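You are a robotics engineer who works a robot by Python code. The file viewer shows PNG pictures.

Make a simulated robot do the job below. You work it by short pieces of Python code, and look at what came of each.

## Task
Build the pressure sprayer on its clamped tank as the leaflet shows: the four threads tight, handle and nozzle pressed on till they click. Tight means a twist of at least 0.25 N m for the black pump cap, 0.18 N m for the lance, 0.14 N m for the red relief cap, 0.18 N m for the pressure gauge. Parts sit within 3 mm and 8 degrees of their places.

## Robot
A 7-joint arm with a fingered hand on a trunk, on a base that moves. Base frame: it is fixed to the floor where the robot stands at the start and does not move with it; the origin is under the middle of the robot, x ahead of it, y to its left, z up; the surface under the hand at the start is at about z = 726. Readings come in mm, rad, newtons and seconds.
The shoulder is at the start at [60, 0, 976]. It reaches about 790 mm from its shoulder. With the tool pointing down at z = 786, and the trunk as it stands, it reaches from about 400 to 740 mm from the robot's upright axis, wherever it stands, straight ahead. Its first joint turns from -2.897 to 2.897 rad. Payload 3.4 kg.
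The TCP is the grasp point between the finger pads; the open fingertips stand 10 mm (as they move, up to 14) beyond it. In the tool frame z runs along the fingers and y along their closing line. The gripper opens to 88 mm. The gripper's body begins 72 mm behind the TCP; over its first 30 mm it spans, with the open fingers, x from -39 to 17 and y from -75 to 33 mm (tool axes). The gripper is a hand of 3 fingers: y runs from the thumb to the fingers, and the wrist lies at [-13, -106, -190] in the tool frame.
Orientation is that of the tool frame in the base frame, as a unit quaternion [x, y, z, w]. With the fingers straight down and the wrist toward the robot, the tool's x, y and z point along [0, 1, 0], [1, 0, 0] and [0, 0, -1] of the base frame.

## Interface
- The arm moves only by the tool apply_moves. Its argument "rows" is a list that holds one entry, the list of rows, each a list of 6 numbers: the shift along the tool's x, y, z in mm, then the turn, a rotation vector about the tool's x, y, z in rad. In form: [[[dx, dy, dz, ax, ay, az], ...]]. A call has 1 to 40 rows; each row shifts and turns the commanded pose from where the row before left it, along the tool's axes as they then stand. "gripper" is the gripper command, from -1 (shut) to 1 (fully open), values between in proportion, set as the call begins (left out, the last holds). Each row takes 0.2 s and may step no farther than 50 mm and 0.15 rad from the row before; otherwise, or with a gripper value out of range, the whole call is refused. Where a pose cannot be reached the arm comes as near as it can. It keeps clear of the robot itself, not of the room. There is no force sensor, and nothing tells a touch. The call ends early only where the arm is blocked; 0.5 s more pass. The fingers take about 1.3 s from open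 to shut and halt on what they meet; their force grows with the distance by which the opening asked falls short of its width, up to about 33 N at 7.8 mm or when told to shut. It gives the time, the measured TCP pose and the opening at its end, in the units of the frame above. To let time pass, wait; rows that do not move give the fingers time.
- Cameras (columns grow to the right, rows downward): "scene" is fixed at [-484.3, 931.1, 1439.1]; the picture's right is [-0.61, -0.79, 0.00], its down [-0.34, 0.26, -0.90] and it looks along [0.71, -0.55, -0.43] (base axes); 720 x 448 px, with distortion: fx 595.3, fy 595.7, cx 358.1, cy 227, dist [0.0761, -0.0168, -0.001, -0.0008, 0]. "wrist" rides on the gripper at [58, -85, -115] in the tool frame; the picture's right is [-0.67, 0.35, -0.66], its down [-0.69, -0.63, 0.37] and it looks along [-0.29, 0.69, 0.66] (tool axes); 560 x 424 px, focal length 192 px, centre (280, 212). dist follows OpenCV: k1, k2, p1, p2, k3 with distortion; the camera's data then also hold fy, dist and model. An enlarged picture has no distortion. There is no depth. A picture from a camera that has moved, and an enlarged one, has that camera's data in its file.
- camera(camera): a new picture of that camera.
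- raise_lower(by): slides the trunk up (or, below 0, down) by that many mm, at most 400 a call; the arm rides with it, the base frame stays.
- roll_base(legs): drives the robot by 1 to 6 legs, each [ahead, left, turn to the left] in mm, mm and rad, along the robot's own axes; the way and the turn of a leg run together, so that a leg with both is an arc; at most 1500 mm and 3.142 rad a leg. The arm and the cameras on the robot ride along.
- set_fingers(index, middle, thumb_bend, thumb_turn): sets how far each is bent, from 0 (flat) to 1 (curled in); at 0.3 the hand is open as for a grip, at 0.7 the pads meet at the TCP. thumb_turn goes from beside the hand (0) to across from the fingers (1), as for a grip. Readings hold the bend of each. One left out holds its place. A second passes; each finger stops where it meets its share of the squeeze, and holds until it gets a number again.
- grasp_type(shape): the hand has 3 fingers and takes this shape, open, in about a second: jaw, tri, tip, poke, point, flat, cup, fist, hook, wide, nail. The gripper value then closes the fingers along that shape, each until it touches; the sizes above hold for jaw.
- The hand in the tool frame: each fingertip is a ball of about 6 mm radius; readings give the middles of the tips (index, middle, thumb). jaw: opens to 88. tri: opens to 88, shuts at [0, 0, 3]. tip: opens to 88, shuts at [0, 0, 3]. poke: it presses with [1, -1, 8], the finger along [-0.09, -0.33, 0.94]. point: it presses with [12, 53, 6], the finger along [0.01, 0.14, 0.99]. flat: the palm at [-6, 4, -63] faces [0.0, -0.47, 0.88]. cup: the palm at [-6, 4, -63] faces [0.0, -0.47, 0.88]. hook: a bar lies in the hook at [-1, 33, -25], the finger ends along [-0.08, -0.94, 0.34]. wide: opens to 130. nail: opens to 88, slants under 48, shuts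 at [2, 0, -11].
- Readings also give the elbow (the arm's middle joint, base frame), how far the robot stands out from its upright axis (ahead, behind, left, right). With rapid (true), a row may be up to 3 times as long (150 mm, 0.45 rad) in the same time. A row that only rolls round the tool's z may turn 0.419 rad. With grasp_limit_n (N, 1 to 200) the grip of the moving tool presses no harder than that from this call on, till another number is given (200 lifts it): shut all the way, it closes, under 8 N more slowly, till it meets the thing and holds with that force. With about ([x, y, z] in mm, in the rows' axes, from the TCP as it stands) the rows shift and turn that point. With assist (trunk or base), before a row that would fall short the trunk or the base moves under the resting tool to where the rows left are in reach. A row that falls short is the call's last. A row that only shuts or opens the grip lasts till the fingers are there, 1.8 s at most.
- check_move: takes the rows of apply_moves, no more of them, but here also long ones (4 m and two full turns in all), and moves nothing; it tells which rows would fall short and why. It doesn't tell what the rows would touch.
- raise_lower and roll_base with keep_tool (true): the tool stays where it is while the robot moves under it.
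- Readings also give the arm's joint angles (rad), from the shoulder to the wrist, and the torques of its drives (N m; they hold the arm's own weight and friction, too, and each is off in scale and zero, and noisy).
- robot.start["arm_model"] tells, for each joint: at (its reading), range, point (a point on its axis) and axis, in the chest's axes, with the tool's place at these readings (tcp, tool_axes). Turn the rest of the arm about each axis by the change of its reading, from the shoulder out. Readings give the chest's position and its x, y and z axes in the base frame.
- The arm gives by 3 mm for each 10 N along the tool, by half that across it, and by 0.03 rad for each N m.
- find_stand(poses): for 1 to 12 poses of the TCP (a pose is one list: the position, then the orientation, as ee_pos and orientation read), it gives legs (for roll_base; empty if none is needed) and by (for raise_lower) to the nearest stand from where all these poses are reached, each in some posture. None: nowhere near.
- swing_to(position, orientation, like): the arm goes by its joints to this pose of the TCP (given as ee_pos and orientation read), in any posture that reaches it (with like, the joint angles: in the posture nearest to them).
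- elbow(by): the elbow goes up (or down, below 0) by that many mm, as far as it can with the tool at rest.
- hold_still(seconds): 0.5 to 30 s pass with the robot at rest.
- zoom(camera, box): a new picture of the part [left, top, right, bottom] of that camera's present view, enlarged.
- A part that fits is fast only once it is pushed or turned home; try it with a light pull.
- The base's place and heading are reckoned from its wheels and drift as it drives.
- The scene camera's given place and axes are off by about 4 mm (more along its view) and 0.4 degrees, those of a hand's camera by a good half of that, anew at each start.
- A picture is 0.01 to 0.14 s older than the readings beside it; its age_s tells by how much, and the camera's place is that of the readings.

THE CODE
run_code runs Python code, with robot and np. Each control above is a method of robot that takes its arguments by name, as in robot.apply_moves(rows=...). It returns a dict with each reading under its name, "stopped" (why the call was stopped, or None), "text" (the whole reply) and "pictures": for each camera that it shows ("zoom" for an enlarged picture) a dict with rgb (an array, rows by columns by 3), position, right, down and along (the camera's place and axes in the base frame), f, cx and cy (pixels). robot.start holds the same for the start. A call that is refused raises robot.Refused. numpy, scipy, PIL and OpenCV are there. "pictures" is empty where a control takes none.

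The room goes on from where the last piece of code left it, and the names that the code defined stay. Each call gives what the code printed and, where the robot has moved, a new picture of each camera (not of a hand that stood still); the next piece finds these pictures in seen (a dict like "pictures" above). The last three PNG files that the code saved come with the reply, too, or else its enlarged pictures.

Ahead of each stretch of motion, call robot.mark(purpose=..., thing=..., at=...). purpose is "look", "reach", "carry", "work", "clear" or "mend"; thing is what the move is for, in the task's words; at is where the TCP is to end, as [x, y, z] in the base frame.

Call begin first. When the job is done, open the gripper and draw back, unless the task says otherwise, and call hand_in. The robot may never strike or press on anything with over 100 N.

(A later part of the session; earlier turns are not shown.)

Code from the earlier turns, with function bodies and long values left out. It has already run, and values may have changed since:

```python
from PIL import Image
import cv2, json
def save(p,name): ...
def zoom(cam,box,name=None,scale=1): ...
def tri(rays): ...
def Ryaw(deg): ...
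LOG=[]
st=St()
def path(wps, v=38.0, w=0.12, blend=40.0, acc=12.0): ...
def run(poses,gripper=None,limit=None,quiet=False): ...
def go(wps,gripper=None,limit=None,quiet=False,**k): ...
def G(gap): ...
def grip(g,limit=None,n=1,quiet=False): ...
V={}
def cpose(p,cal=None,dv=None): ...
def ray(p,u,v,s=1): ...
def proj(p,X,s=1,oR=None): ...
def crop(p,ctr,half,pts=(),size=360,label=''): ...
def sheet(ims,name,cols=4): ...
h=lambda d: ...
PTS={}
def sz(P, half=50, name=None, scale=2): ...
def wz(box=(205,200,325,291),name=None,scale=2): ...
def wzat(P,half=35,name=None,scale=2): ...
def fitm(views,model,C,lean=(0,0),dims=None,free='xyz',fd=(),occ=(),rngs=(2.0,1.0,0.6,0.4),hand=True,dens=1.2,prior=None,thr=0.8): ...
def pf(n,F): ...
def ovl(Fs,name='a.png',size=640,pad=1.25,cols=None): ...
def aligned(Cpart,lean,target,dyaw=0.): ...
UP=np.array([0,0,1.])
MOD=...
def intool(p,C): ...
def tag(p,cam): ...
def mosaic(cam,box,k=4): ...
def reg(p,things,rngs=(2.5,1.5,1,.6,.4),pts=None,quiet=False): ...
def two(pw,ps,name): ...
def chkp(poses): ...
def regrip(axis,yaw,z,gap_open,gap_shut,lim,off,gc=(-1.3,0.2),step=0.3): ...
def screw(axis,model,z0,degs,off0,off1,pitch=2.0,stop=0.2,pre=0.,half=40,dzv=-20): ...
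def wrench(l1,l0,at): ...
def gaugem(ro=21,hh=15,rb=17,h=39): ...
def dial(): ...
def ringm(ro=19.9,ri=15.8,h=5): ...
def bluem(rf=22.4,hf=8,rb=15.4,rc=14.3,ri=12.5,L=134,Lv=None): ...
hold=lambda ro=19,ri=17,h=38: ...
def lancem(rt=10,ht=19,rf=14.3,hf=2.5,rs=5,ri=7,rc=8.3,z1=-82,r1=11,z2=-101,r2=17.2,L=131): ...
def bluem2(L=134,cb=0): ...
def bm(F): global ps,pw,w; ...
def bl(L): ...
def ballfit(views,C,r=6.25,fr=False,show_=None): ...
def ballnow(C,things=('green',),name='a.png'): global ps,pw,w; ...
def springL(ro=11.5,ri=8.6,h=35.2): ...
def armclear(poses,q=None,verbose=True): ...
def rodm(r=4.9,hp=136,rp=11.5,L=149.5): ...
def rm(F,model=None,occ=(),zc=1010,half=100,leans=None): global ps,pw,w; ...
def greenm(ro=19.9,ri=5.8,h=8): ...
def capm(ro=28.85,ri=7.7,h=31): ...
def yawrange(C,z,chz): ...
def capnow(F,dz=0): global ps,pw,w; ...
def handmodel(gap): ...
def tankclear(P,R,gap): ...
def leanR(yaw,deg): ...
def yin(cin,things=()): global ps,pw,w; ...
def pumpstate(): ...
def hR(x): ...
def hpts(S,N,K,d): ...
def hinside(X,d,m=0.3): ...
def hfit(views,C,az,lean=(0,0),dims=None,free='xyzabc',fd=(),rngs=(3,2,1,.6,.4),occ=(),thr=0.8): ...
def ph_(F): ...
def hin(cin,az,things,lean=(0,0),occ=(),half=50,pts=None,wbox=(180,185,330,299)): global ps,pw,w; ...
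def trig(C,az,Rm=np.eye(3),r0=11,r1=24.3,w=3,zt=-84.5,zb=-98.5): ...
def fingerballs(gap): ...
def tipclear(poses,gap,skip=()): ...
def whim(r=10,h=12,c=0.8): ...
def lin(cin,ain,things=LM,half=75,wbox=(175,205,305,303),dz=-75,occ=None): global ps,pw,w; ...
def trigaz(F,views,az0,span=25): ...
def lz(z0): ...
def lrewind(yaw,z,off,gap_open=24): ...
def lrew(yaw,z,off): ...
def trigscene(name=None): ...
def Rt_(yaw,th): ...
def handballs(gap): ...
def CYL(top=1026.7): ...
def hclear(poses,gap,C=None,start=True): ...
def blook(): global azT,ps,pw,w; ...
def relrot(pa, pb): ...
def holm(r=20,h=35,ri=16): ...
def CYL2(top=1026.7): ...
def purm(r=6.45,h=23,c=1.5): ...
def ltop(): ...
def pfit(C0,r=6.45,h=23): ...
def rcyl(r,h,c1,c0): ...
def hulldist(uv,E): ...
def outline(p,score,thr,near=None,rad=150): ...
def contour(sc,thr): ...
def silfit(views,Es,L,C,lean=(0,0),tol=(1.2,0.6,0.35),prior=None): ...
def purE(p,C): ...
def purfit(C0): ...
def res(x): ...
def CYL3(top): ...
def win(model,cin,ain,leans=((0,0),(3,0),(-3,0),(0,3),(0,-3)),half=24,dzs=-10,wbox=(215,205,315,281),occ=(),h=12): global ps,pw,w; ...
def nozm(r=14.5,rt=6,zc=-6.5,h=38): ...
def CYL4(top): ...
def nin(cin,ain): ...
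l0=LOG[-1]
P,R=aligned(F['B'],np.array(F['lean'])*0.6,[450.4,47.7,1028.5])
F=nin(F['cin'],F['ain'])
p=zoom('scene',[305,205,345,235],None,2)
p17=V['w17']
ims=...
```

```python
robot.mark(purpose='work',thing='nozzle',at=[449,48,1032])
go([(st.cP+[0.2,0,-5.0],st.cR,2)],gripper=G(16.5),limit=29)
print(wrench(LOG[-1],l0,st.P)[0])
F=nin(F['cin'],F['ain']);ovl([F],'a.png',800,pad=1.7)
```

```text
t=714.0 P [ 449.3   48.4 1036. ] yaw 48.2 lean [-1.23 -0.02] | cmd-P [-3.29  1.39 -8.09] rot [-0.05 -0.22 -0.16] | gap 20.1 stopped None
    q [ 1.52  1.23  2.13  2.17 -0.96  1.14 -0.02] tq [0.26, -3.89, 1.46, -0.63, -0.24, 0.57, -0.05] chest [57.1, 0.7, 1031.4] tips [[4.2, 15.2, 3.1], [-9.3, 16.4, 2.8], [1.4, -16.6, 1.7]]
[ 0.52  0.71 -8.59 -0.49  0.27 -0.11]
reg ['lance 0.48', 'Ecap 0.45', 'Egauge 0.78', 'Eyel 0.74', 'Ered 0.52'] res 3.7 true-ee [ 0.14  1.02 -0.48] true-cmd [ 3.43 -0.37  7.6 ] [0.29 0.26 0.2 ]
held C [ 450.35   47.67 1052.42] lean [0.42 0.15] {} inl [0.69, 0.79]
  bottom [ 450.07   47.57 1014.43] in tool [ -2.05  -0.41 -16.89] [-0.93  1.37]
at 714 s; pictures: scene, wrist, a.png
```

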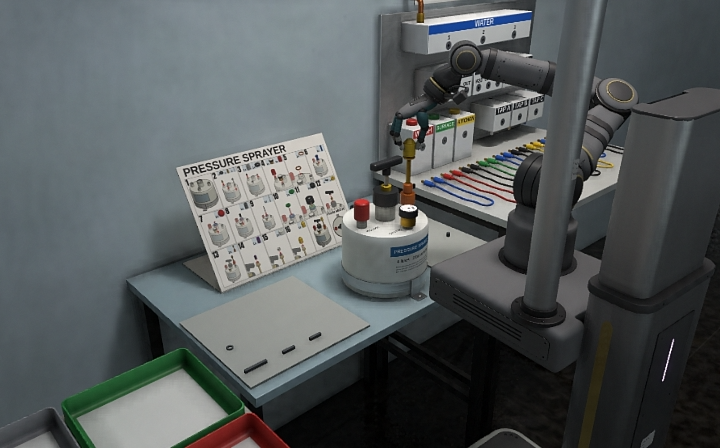

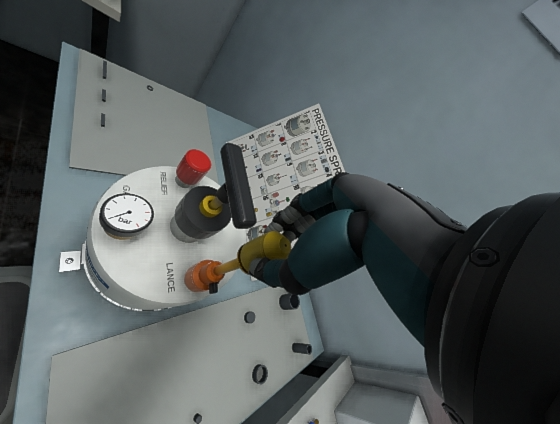

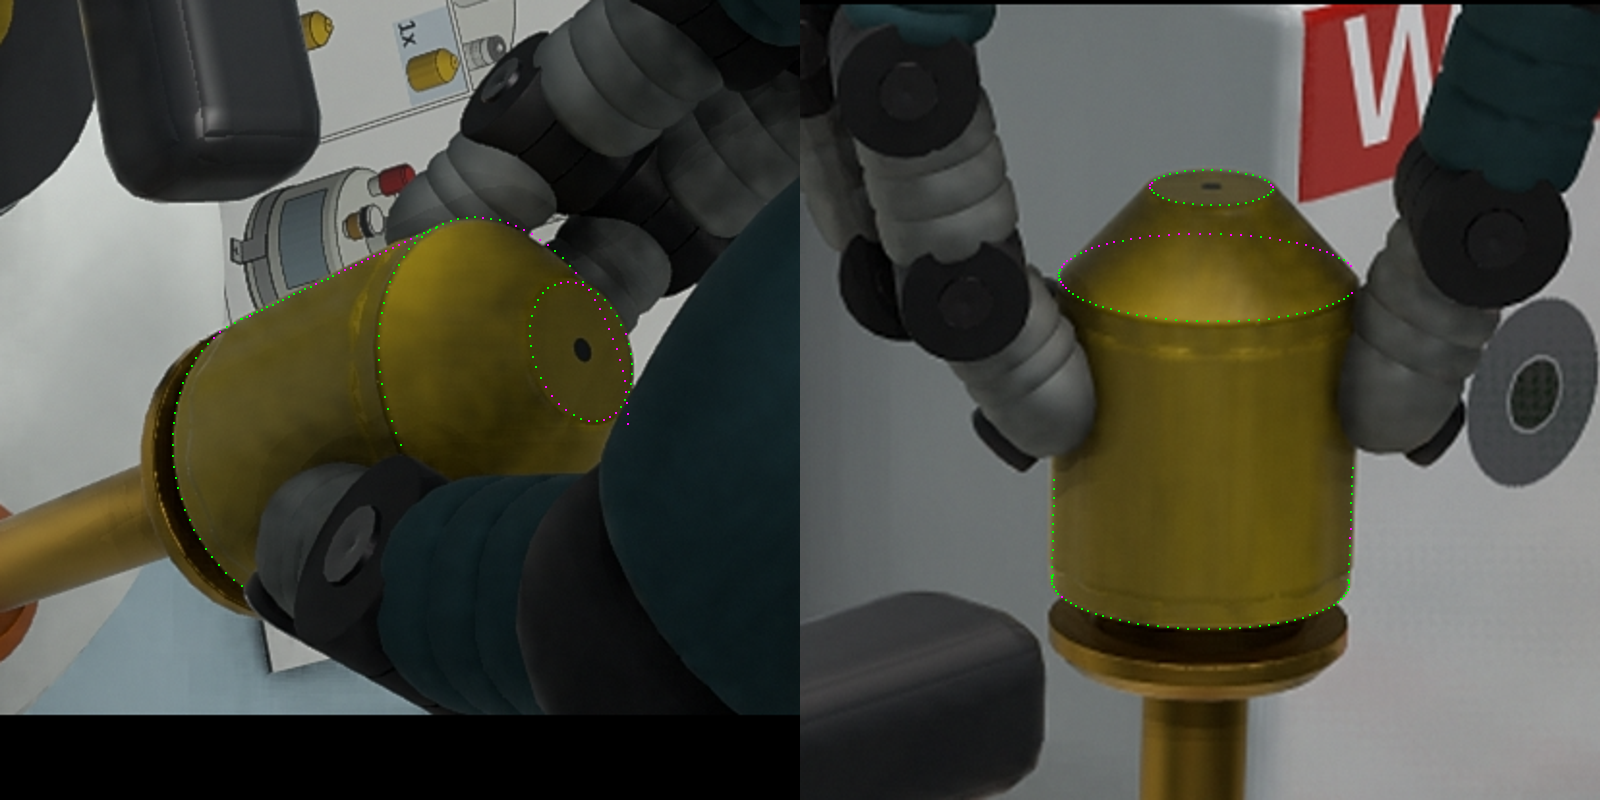

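```python
go([(st.cP+[0.2,0,-6.0],st.cR,2)])
print(wrench(LOG[-1],l0,st.P)[0])
F=nin(F['cin'],F['ain']);ovl([F],'a.png',800,pad=1.7)
```

```text
t=715.1 P [ 448.    48.2 1032.1] yaw 48.1 lean [-1.5 -0.4] | cmd-P [ -1.79   1.59 -10.19] rot [-0.44  0.05 -0.06] | gap 20.0 stopped None
    q [ 1.52  1.24  2.12  2.18 -0.97  1.13 -0.02] tq [0.09, -3.92, -0.49, 1.41, -0.25, 1.11, -0.04] chest [56.8, 0.5, 1031.5] tips [[4.2, 15.2, 3.1], [-10.6, 15.7, 2.9], [0.2, -17.3, 1.7]]
[ -1.45   1.52 -16.64  -0.33  -0.27  -0.35]
reg ['lance 0.53', 'Ecap 0.45', 'Egauge 0.67', 'Eyel 0.76', 'Ered 0.48'] res 3.7 true-ee [ 0.75  1.16 -0.85] true-cmd [ 2.54 -0.43  9.34] [0.25 0.06 0.15]
held C [ 450.13   47.77 1048.66] lean [0.37 0.  ] {} inl [0.62, 0.7]
  bottom [ 449.88   47.77 1010.66] in tool [ -2.36   0.06 -17.38] [-1.16  1.34]
at 715 s; pictures: scene, wrist, a.png
```

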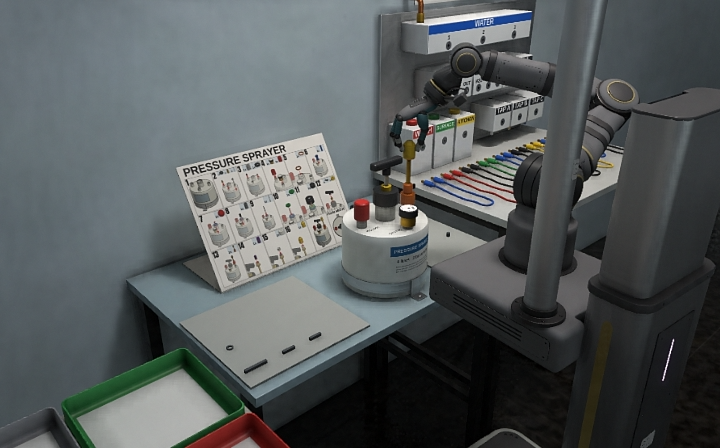

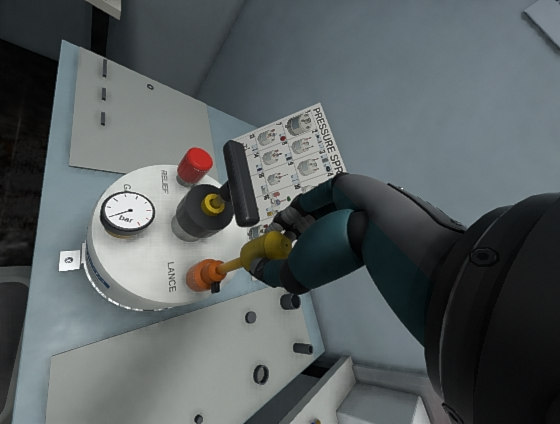

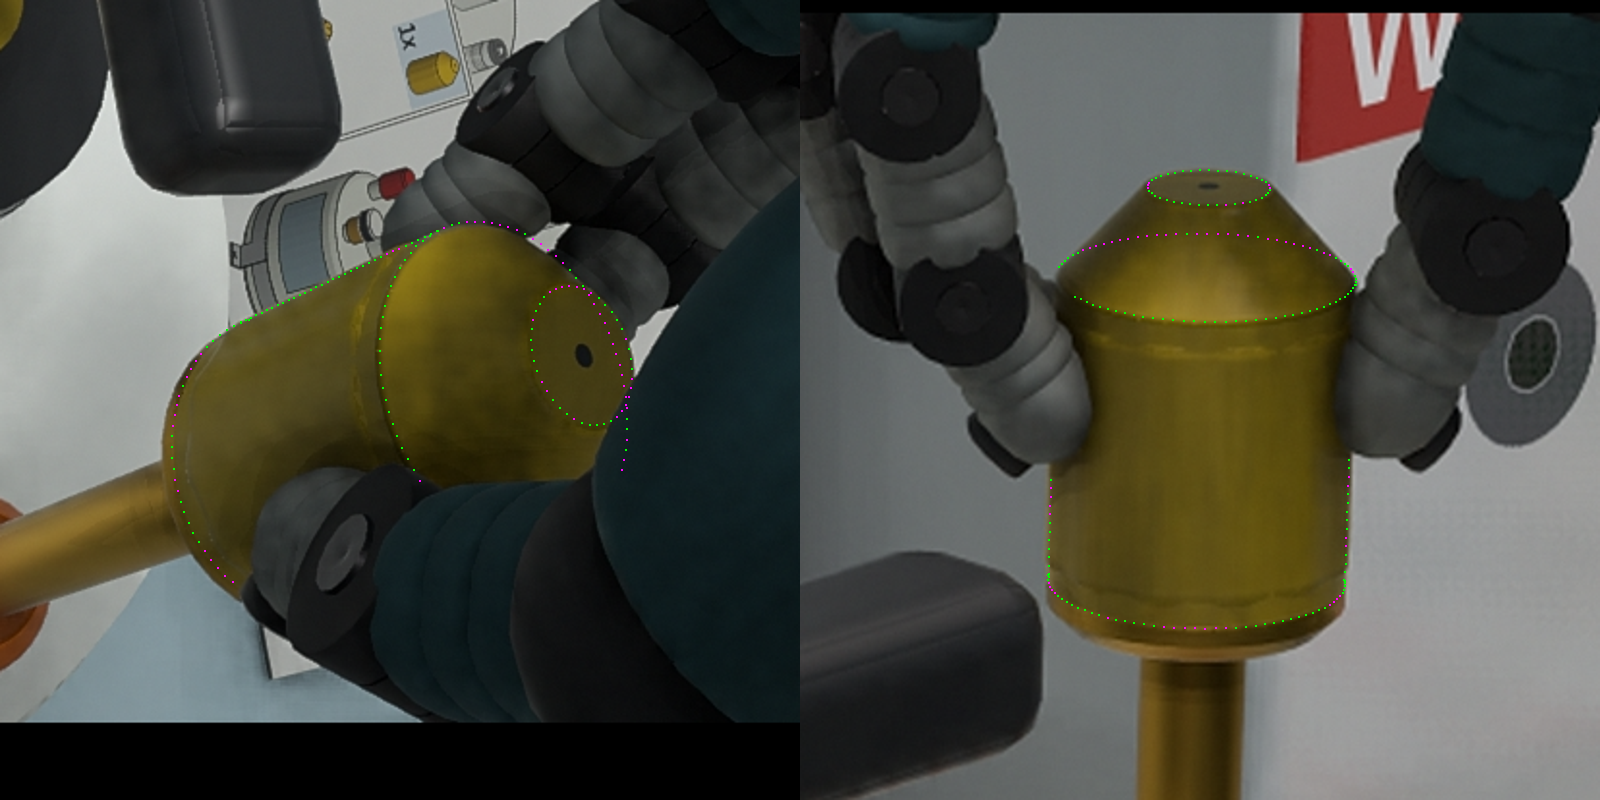

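```python
go([(st.cP+[0.2,0,-2.2],st.cR,1.5)])
print(wrench(LOG[-1],l0,st.P)[0])
F=nin(F['cin'],F['ain']);ovl([F],'a.png',800,pad=1.7)
```

```text
t=716.2 P [ 448.7   47.7 1030.8] yaw 48.1 lean [-1.5 -0.4] | cmd-P [ -2.29   2.09 -11.09] rot [-0.44  0.05 -0.06] | gap 21.1 stopped None
    q [ 1.52  1.24  2.12  2.18 -0.97  1.12 -0.03] tq [0.35, -3.76, -1.22, 1.54, -0.3, 2.04, -0.12] chest [56.7, 0.7, 1031.4] tips [[6.1, 14.5, 2.6], [-8.8, 16.3, 2.9], [1.6, -16.6, 2.4]]
[ -1.42  -0.48 -16.88  -0.61   0.3   -0.14]
reg ['lance 0.52', 'Ecap 0.52', 'Egauge 0.67', 'Eyel 0.76', 'Ered 0.49'] res 4.0 true-ee [ 0.49  1.38 -0.76] true-cmd [ 2.78 -0.71 10.32] [ 0.3  -0.    0.12]
held C [ 450.09   47.68 1048.61] lean [ 0.35 -0.17] {} inl [0.64, 0.7]
  bottom [ 449.86   47.8  1010.61] in tool [ -1.89  -0.06 -18.55] [-1.28  1.28]
at 716 s; pictures: scene, wrist, a.png
```

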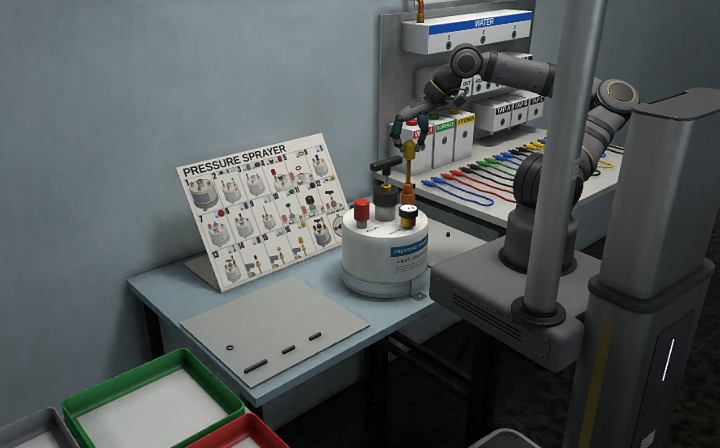

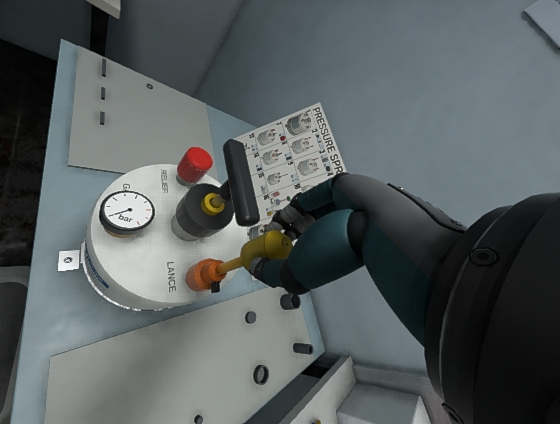

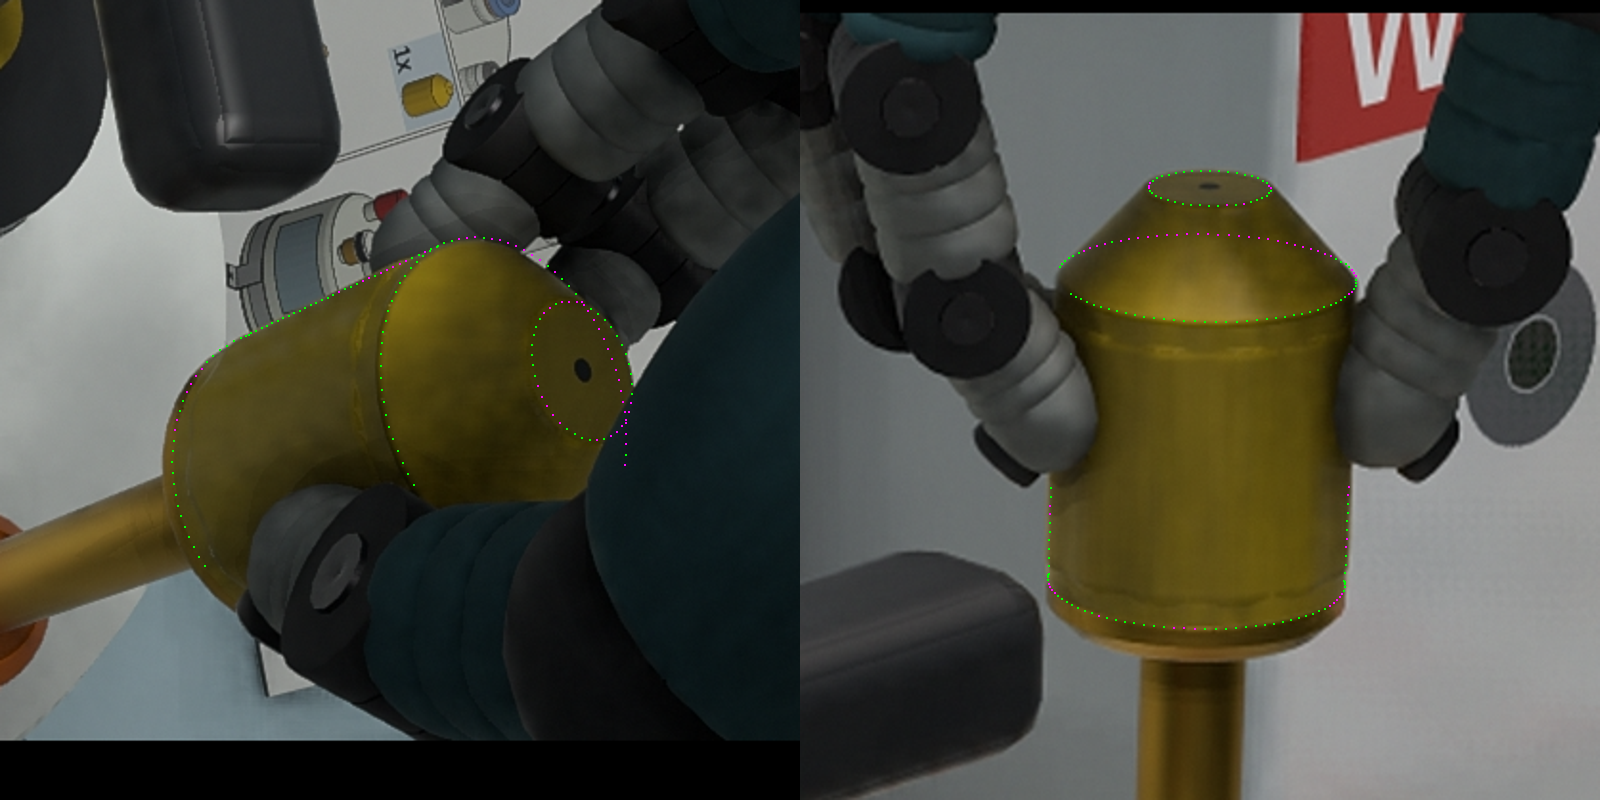

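```python
go([(st.cP+[-0.3,0,10.5],st.cR,3)])
print(wrench(LOG[-1],l0,st.P)[0])
F=nin(F['cin'],F['ain']);ovl([F],'a.png',800,pad=1.7)
```

```text
t=717.7 P [ 448.8   48.2 1032.7] yaw 48.2 lean [-1.13 -0.06] | cmd-P [-2.69  1.59 -2.49] rot [-0.09 -0.32 -0.16] | gap 19.7 stopped None
    q [ 1.52  1.24  2.13  2.17 -0.96  1.14 -0.03] tq [0.73, -3.49, 5.34, -3.73, -0.21, -0.82, -0.01] chest [58.7, 0.0, 1030.7] tips [[5.0, 14.4, 2.5], [-10.3, 16.0, 2.0], [1.6, -16.6, 2.4]]
[ 0.26 -0.59  3.72 -0.3   0.11 -0.08]
reg ['lance 0.54', 'Ecap 0.41', 'Egauge 0.77', 'Eyel 0.78', 'Ered 0.51'] res 2.7 true-ee [0.23 0.82 0.89] true-cmd [ 2.92 -0.77  3.38] [0.   0.3  0.18]
held C [ 448.09   47.07 1051.47] lean [-2.68 -1.41] {} inl [0.66, 0.34]
  bottom [ 449.87   48.   1013.52] in tool [ -0.87  -1.85 -17.89] [ 0.19 -2.09]
at 718 s; pictures: scene, wrist, a.png
```

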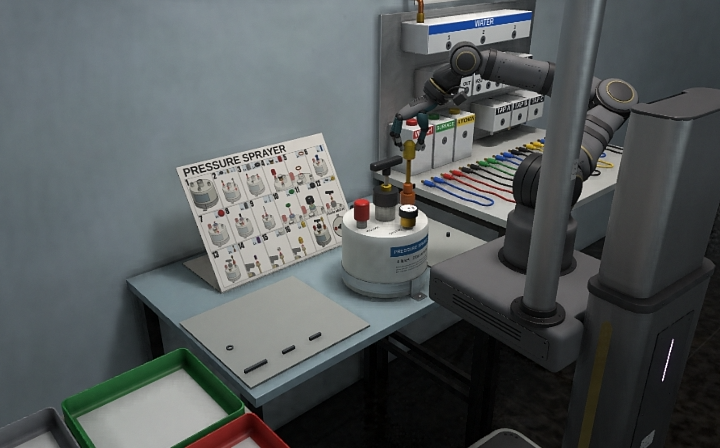

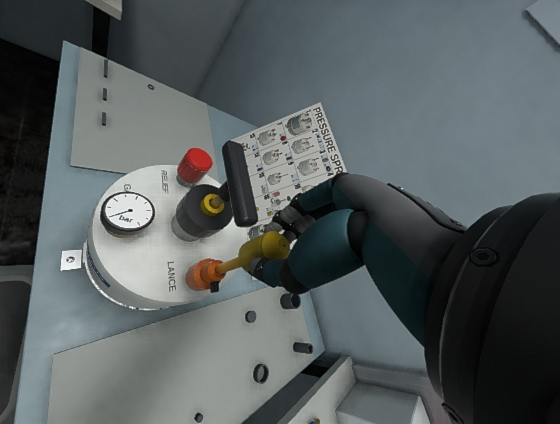

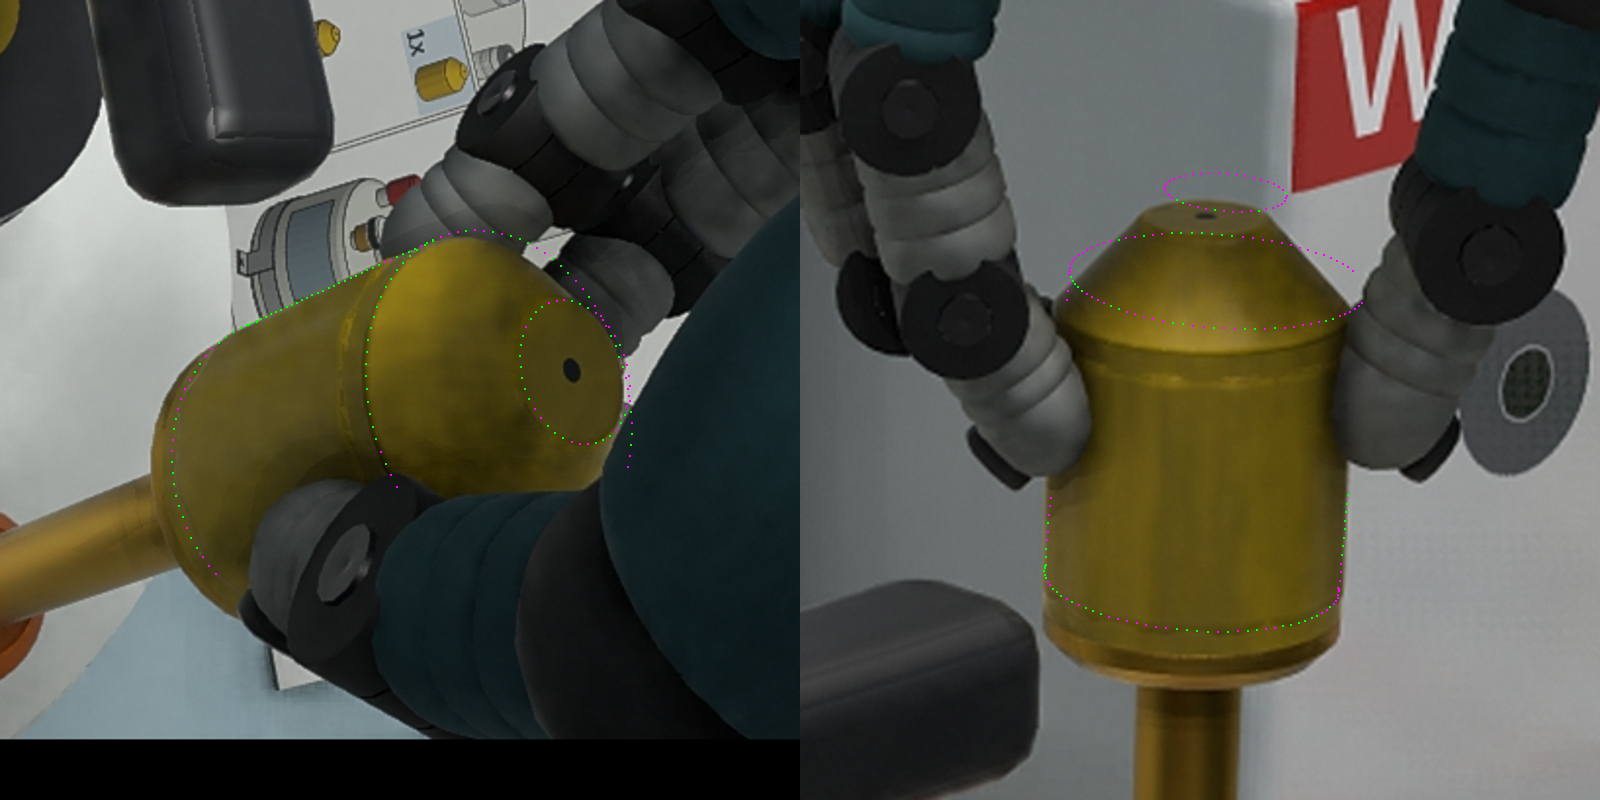

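```python
def nz():
    p=sz([450.2,47.6,1025],30);Fs=[fitm([p],MOD['nozzle'],[450.2,47.6,1048.6+d],free='xz',rngs=(1.5,1,.6,.4)) for d in (0,1.5,3)];F=max(Fs,key=lambda F:F['inl'][0]);pf('nozzle',F);return F
nz()
go([(st.cP+[0,0,2.0],st.cR,2)])
print(wrench(LOG[-1],l0,st.P)[0])
Fz=nz();ovl([Fz],'a.png',800,pad=1.5)
```

```text
nozzle C [ 450.15   47.6  1048.65] lean [0. 0.] {} inl [0.69]
 t=718.1 P [ 448.6   48.2 1033. ] yaw 48.2 lean [-1.13 -0.06] | cmd-P [-2.49  1.59 -0.79] rot [-0.09 -0.32 -0.16] | gap 19.7 stopped None
    q [ 1.52  1.23  2.13  2.17 -0.96  1.14 -0.03] tq [0.51, -3.56, 6.17, -3.92, 0.07, -1.11, 0.08] chest [58.9, -0.1, 1030.7] tips [[5.0, 14.4, 2.5], [-10.3, 16.0, 2.0], [1.6, -16.6, 2.4]]
[-0.67  0.33  6.06 -0.3   0.08 -0.13]
nozzle C [ 450.13   47.6  1048.67] lean [0. 0.] {} inl [0.71]
at 718 s; pictures: scene, wrist, a.png
```

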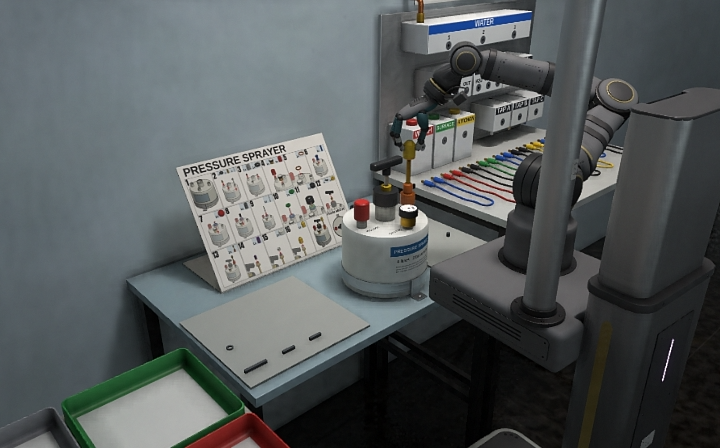

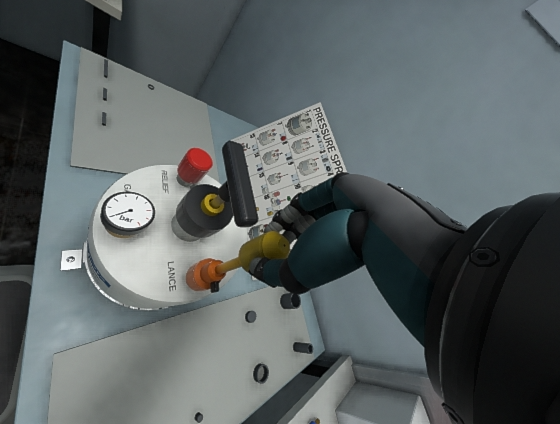

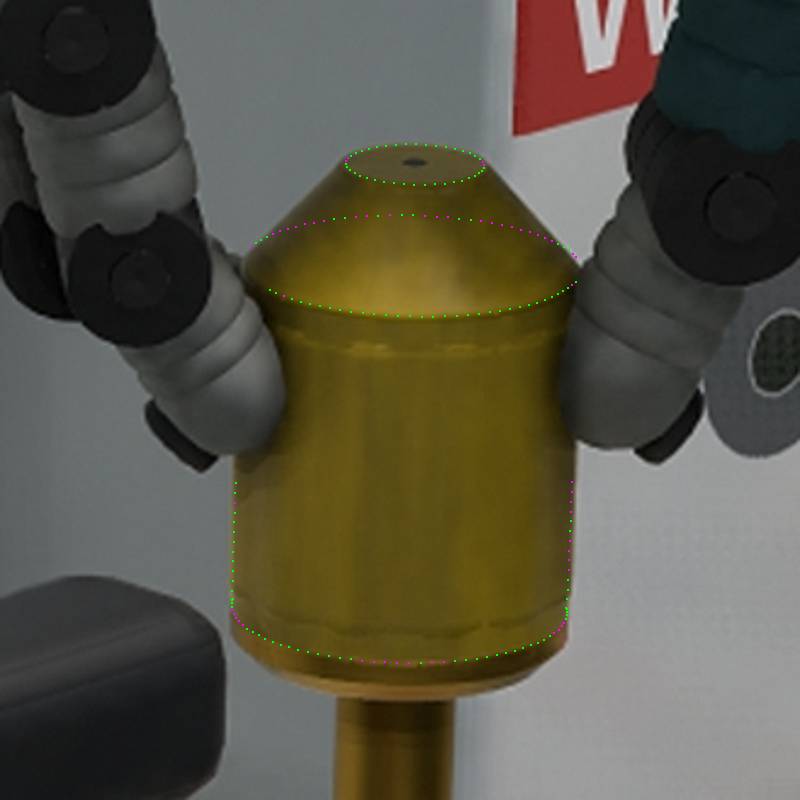

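```python
p16=V['w16']
pa=zoom('scene',[170,125,365,300],None,2);pa=tag(pa,'scene');save(pa,'a.png')
print(pa['rgb'].shape)
for n,uv in (('TL',(825,188)),('TR',(1577,279))): print(n,ray(p16,*uv))
```

```text
(450, 720, 3)
TL (array([ 378.7 ,   -5.19, 1035.56]), array([ 0.64,  0.77, -0.08]))
TR (array([ 378.7 ,   -5.19, 1035.56]), array([ 0.99,  0.12, -0.12]))
at 718 s; pictures: a.png
```

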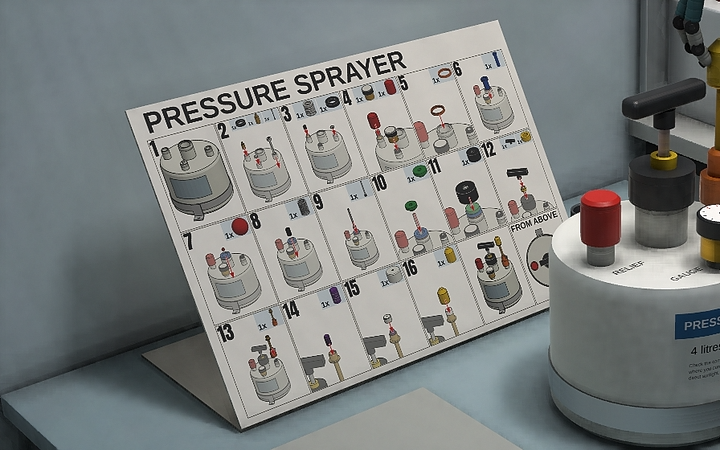

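```python
TL,r1=tri([ray(p16,825,188),ray(pa,126,109)]);TR,r2=tri([ray(p16,1577,279),ray(pa,498,20)]);print(TL,r1,TR,r2)
BR=PTS['leafbr'];ex=(TR-TL)/np.linalg.norm(TR-TL);ey=BR-TR;print(np.linalg.norm(TR-TL),np.linalg.norm(ey),ex@ey);ey=ey-ex*(ex@ey);Hh=np.linalg.norm(ey);ey/=Hh;Ww=np.linalg.norm(TR-TL)
def rect(p,x0,y0,wd,ht,s=12):
    X,Y=np.meshgrid(x0+np.arange(int(wd*s))/s,y0+np.arange(int(ht*s))/s);P=TL+X[...,None]*ex+Y[...,None]*ey
    uv=proj(p,P.reshape(-1,3)).reshape(X.shape+(2,)).astype(np.float32);return cv2.remap(p['rgb'],uv[...,0],uv[...,1],cv2.INTER_CUBIC)
cw=Ww/6
pf1=sz(TL+ex*(Ww*4.45/6)+ey*(Hh*0.80),55);pf2=sz(TL+ex*(Ww*2.5/6)+ey*(Hh*0.85),55)
a=rect(pf1,Ww*3.92/6,Hh*0.655,cw*1.05,Hh*0.31,10);b=rect(V['w17'],Ww*3.92/6,Hh*0.655,cw*1.05,Hh*0.31,10);c=rect(pf2,Ww*2.0/6,Hh*0.655,cw*1.05,Hh*0.31,10)
Image.fromarray(np.concatenate([a,b,c],1)).save('a.png');print(a.shape)
```

```text
[770.47 463.85 986.27] [0.5108449178507128, 0.510844917850785] [796.26  46.03 985.34] [0.34514248464268243, 0.345142484642782]
418.62131260718417 299.3750334642994 0.9454601064448992
(928, 732, 3)
at 718 s; pictures: none, as the robot has not moved
```

View /workdir/runs/start0/a.png

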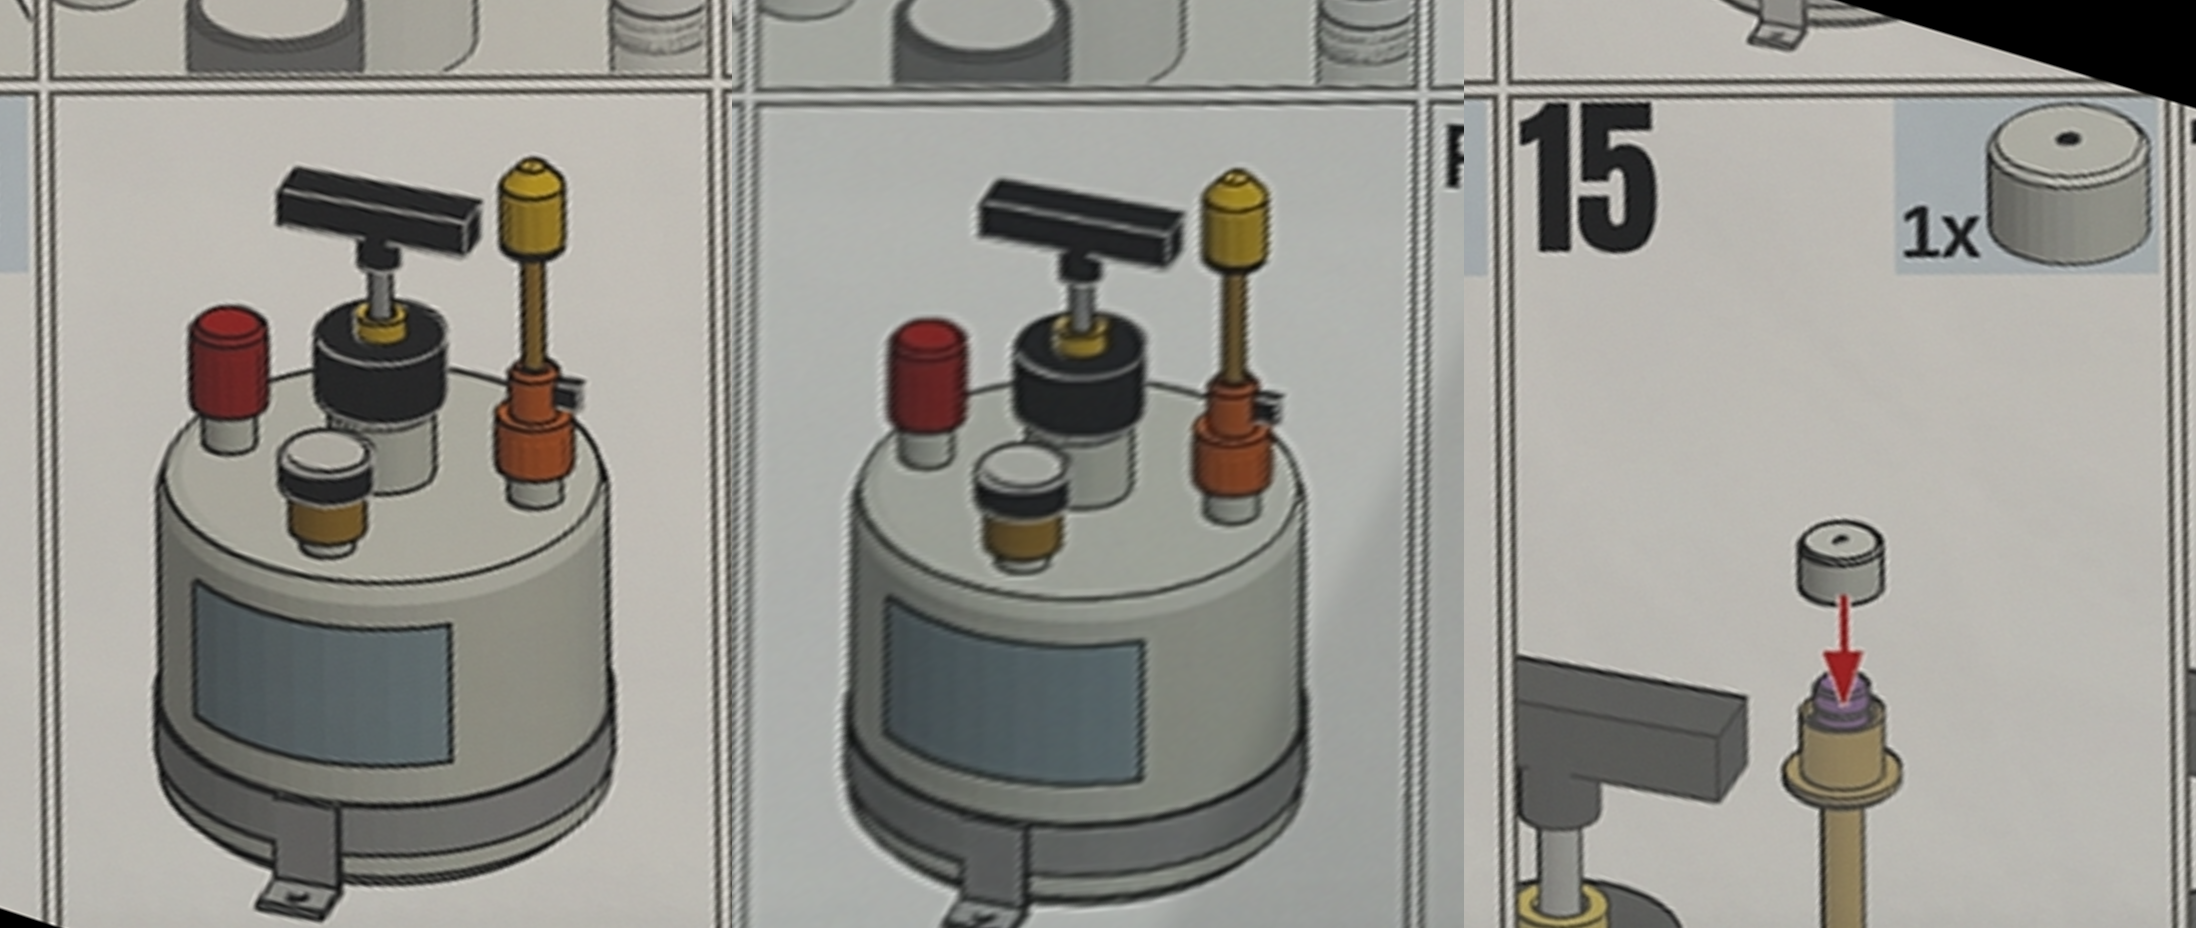

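```python
w=mosaic('wrist',(0,10,400,418));reg(w,['lance','Ecap','Egauge','Eyel','Ered'])
ph=sz([445,118.5,982],26);pw=wzat([445,118.5,985],33);pw['dv']=w['dv']
def edges(p,zs,r,C=(445.0,118.5),span=2.5):
    o,Rc=cpose(p);out=[]
    for z in zs:
        c=np.r_[C,z];d=c-o;d[2]=0;d/=np.linalg.norm(d);lat=np.cross(d,UP);e=[]
        for sg in (-1,1):
            s=np.arange(r-span,r+span,0.02);uv=proj(p,c+sg*s[:,None]*lat).astype(np.float32)
            v=cv2.remap(p['rgb'].astype(np.float32),uv[None,:,0],uv[None,:,1],cv2.INTER_CUBIC)[0].mean(1);g=abs(np.gradient(cv2.GaussianBlur(v[None],(0,0),6)[0]));e.append(s[g[10:-10].argmax()+10])
        out.append((z,(e[1]-e[0])/2,(e[1]+e[0])/2))
    return np.array(out)
a=edges(ph,np.arange(964,984,2.),4.95);b=edges(ph,np.arange(987.5,999,1.5),9.3);print(a.T);print(b.T)
Fh=hfit([sz([445.5,119.1,1000],50),w],[445,118.5,986],94);ph_(Fh)
Fy=fitm([ph,pw],MOD['Eyel'],PTS['Eyel'],free='xyz');pf('yellow',Fy)
sheet([crop(ph,(360,225),220,(),750),crop(pw,(280,212),210,(),750)],'a.png',2)
```

```text
reg ['lance 0.53', 'Ecap 0.52', 'Egauge 0.78', 'Eyel 0.79', 'Ered 0.57'] res 3.0 true-ee [0.25 0.76 0.78] true-cmd [ 2.74 -0.83  1.56] [-0.05  0.34  0.17]
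[[964.   966.   968.   970.   972.   974.   976.   978.   980.   982.  ]
 [ -0.07  -0.46  -0.53  -0.48  -0.6   -0.64  -0.7   -0.72  -0.13  -0.18]
 [  5.     4.63   4.58   4.57   4.51   4.51   4.53   4.49   4.92   4.93]]
[[987.5  989.   990.5  992.   993.5  995.   996.5  998.  ]
 [ -0.14  -0.15  -0.18  -0.2   -0.21  -0.22   0.33   0.71]
 [  9.44   9.45   9.44   9.42   9.41   9.4    8.79   9.23]]
handle C [445.43 118.37 985.78] lean [0.29 0.23] az 93.7 {'L': 86.78, 'W': 19.31, 'H': 16.6, 'rr': 5.36, 'zt': 33.54, 'rs': 9.32, 'hs': 16.0} [0.77, 0.79]
yellow C [444.87 118.7  959.86] lean [0. 0.] {} inl [0.89, 0.83]
at 718 s; pictures: a.png
```

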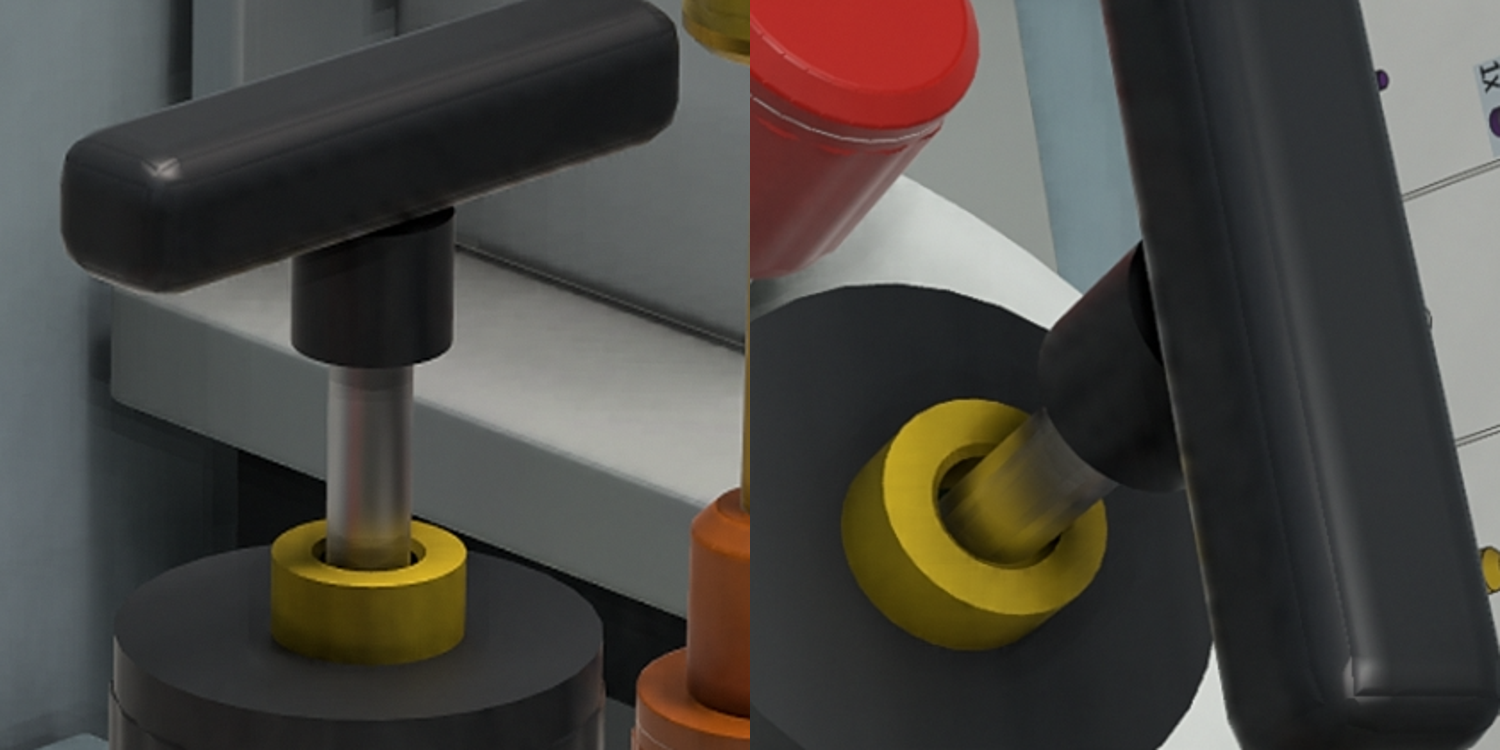

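```python
hz0=hfit([sz([445.5,119.1,1000],50)],Fh['C'],94,free='xzc');ph_(hz0)
robot.mark(purpose='clear',thing='nozzle',at=[449,48,1068])
grip(G(40),quiet=True)
go([(st.cP+[0,0,36],st.cR,12)],quiet=True)
Hc=np.array([445.5,118.5,1019.4]);yw=3.7
Pp=Hc+[0,0,9.3+4]-Ryaw(yw)@np.array([-1.2,-0.4,0])-np.array([2.6,-0.3,2.0])
wps=[(Pp+[0,-8,36],10),(Pp+[0,0,14],yw,14),(Pp,yw,6)]
ps_=path(wps,blend=[25,6],v=26);chkp(ps_+[(Pp-[0,0,16],Ryaw(yw))]);hclear(ps_,20,CYL4(1048.7))
robot.mark(purpose='reach',thing='handle',at=[446,119,1029])
run(ps_,gripper=-1,limit=20)
w=mosaic('wrist',(0,10,400,418));reg(w,['lance','Ecap','Egauge','Eyel','Ered']);print(intool(w,Hc))
pw=wz((200,185,340,291));ps=sz(Hc+[0,0,-5],45);two(pw,ps,'a.png')
```

```text
handle C [445.52 118.37 985.74] lean [0. 0.] az 93.5 {'L': 86.78, 'W': 19.31, 'H': 16.6, 'rr': 5.36, 'zt': 33.54, 'rs': 9.32, 'hs': 16.0} [0.76]
every row is in reach

{'ltop': (11.2, 1), 'flange': (47.3, 10), 'stem': (52.7, 1), 'lneck': (91.3, 10), 'lbase': (107.3, 10), 'trig': (110.6, 10), 'pump': (71.2, 10), 'gauge': (98.2, 10), 'tank': (140.2, 10), 'bar': (2.9, 10), 'holder': (388.2, 10), 'nozzle': (298.9, 10)}
 t=723.5 P [ 444.8  118.3 1036.2] yaw 3.8 lean [ 0.17 -0.16] | cmd-P [-1.58  1.72 -5.5 ] rot [-0.16 -0.17 -0.11] | gap 0.0 stopped None
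    q [ 1.62  0.64  2.32  2.25 -1.02  0.99  1.05] tq [0.1, -0.79, 2.27, -4.77, -0.28, -0.49, 0.05] chest [58.6, 0.1, 1030.5] tips [[4.4, -1.4, 1.1], [-9.6, 1.3, 2.7], [-1.5, 1.4, 0.0]]
reg ['lance 0.53', 'Ecap 0.56', 'Egauge 0.88', 'Eyel 0.80', 'Ered 0.58'] res 4.9 true-ee [ 0.66  0.71 -1.44] true-cmd [ 2.23 -1.01  4.06] [0.04 0.21 0.41]
[-0.53  0.06 15.36]
at 724 s; pictures: scene, wrist, a.png
```

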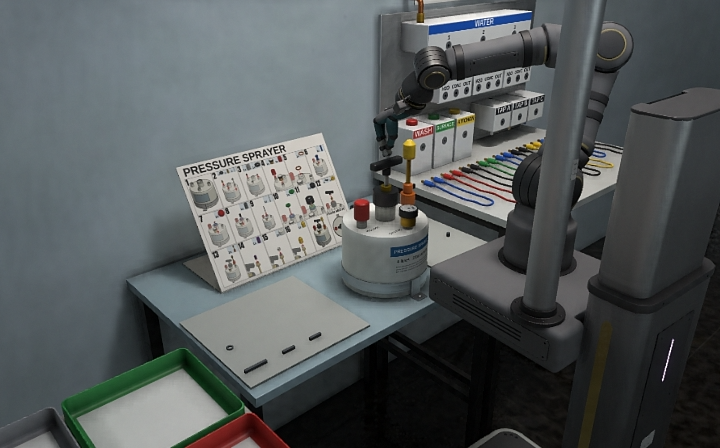

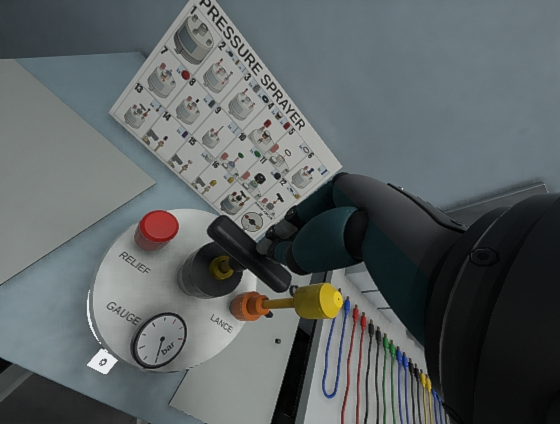

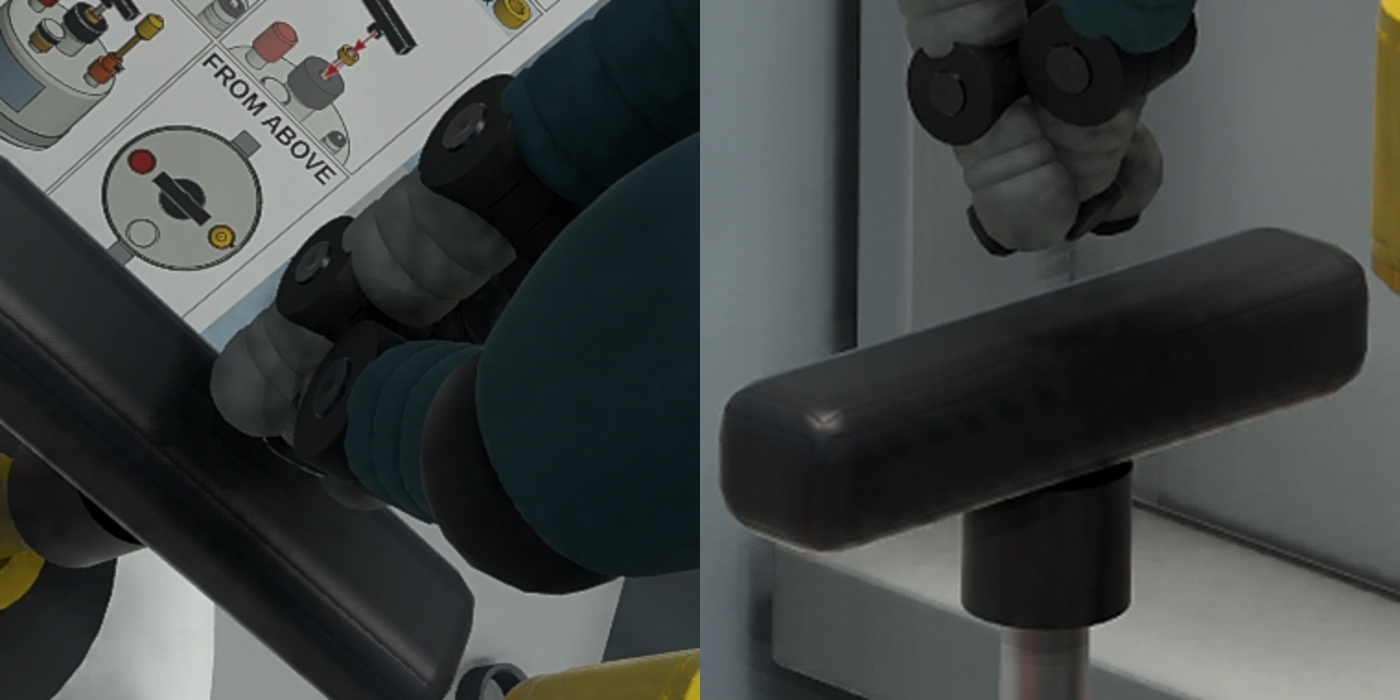

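```python
l0=LOG[-1]
robot.mark(purpose='work',thing='handle',at=[445.5,120,1026])
P=st.cP+st.cR@[1.5,0,0]
go([(P+[0,0,-6],st.cR,4),(P+[0,0,-17.5],st.cR,2.5)],blend=0)
print(wrench(LOG[-1],l0,st.P)[0])
ps=sz([445.5,119.1,1000],50);hz1=hfit([ps],Fh['C'],94,free='xzc');ph_(hz1)
w=mosaic('wrist',(0,10,400,418));reg(w,['lance','Ecap','Egauge','Eyel','Ered']);pw=wz((200,185,340,291));two(pw,ps,'a.png')
```

```text
t=725.2 P [ 446.3  121.1 1027.4] yaw 4.0 lean [-0.23 -0.25] | cmd-P [ -3.18   0.42 -14.2 ] rot [-0.25  0.24 -0.27] | gap 0.0 stopped None
    q [ 1.62  0.62  2.31  2.28 -1.04  0.95  1.08] tq [0.35, -2.36, -1.95, 5.39, 1.07, 1.75, -0.11] chest [57.4, 0.2, 1031.5] tips [[4.3, -2.3, 2.0], [-9.7, 0.2, 1.7], [-1.5, 1.4, 0.0]]
[-14.42  -8.6  -24.15   0.99  -2.72   0.09]
handle C [444.88 118.37 985.25] lean [0. 0.] az 93.7 {'L': 86.78, 'W': 19.31, 'H': 16.6, 'rr': 5.36, 'zt': 33.54, 'rs': 9.32, 'hs': 16.0} [0.67]
reg ['lance 0.53', 'Ecap 0.48', 'Egauge 0.56', 'Eyel 0.76', 'Ered 0.64'] res 4.5 true-ee [-1.04  0.11 -1.82] true-cmd [ 2.13 -0.31 12.38] [ 0.45 -0.33  0.48]
at 727 s; pictures: scene, wrist, a.png
```

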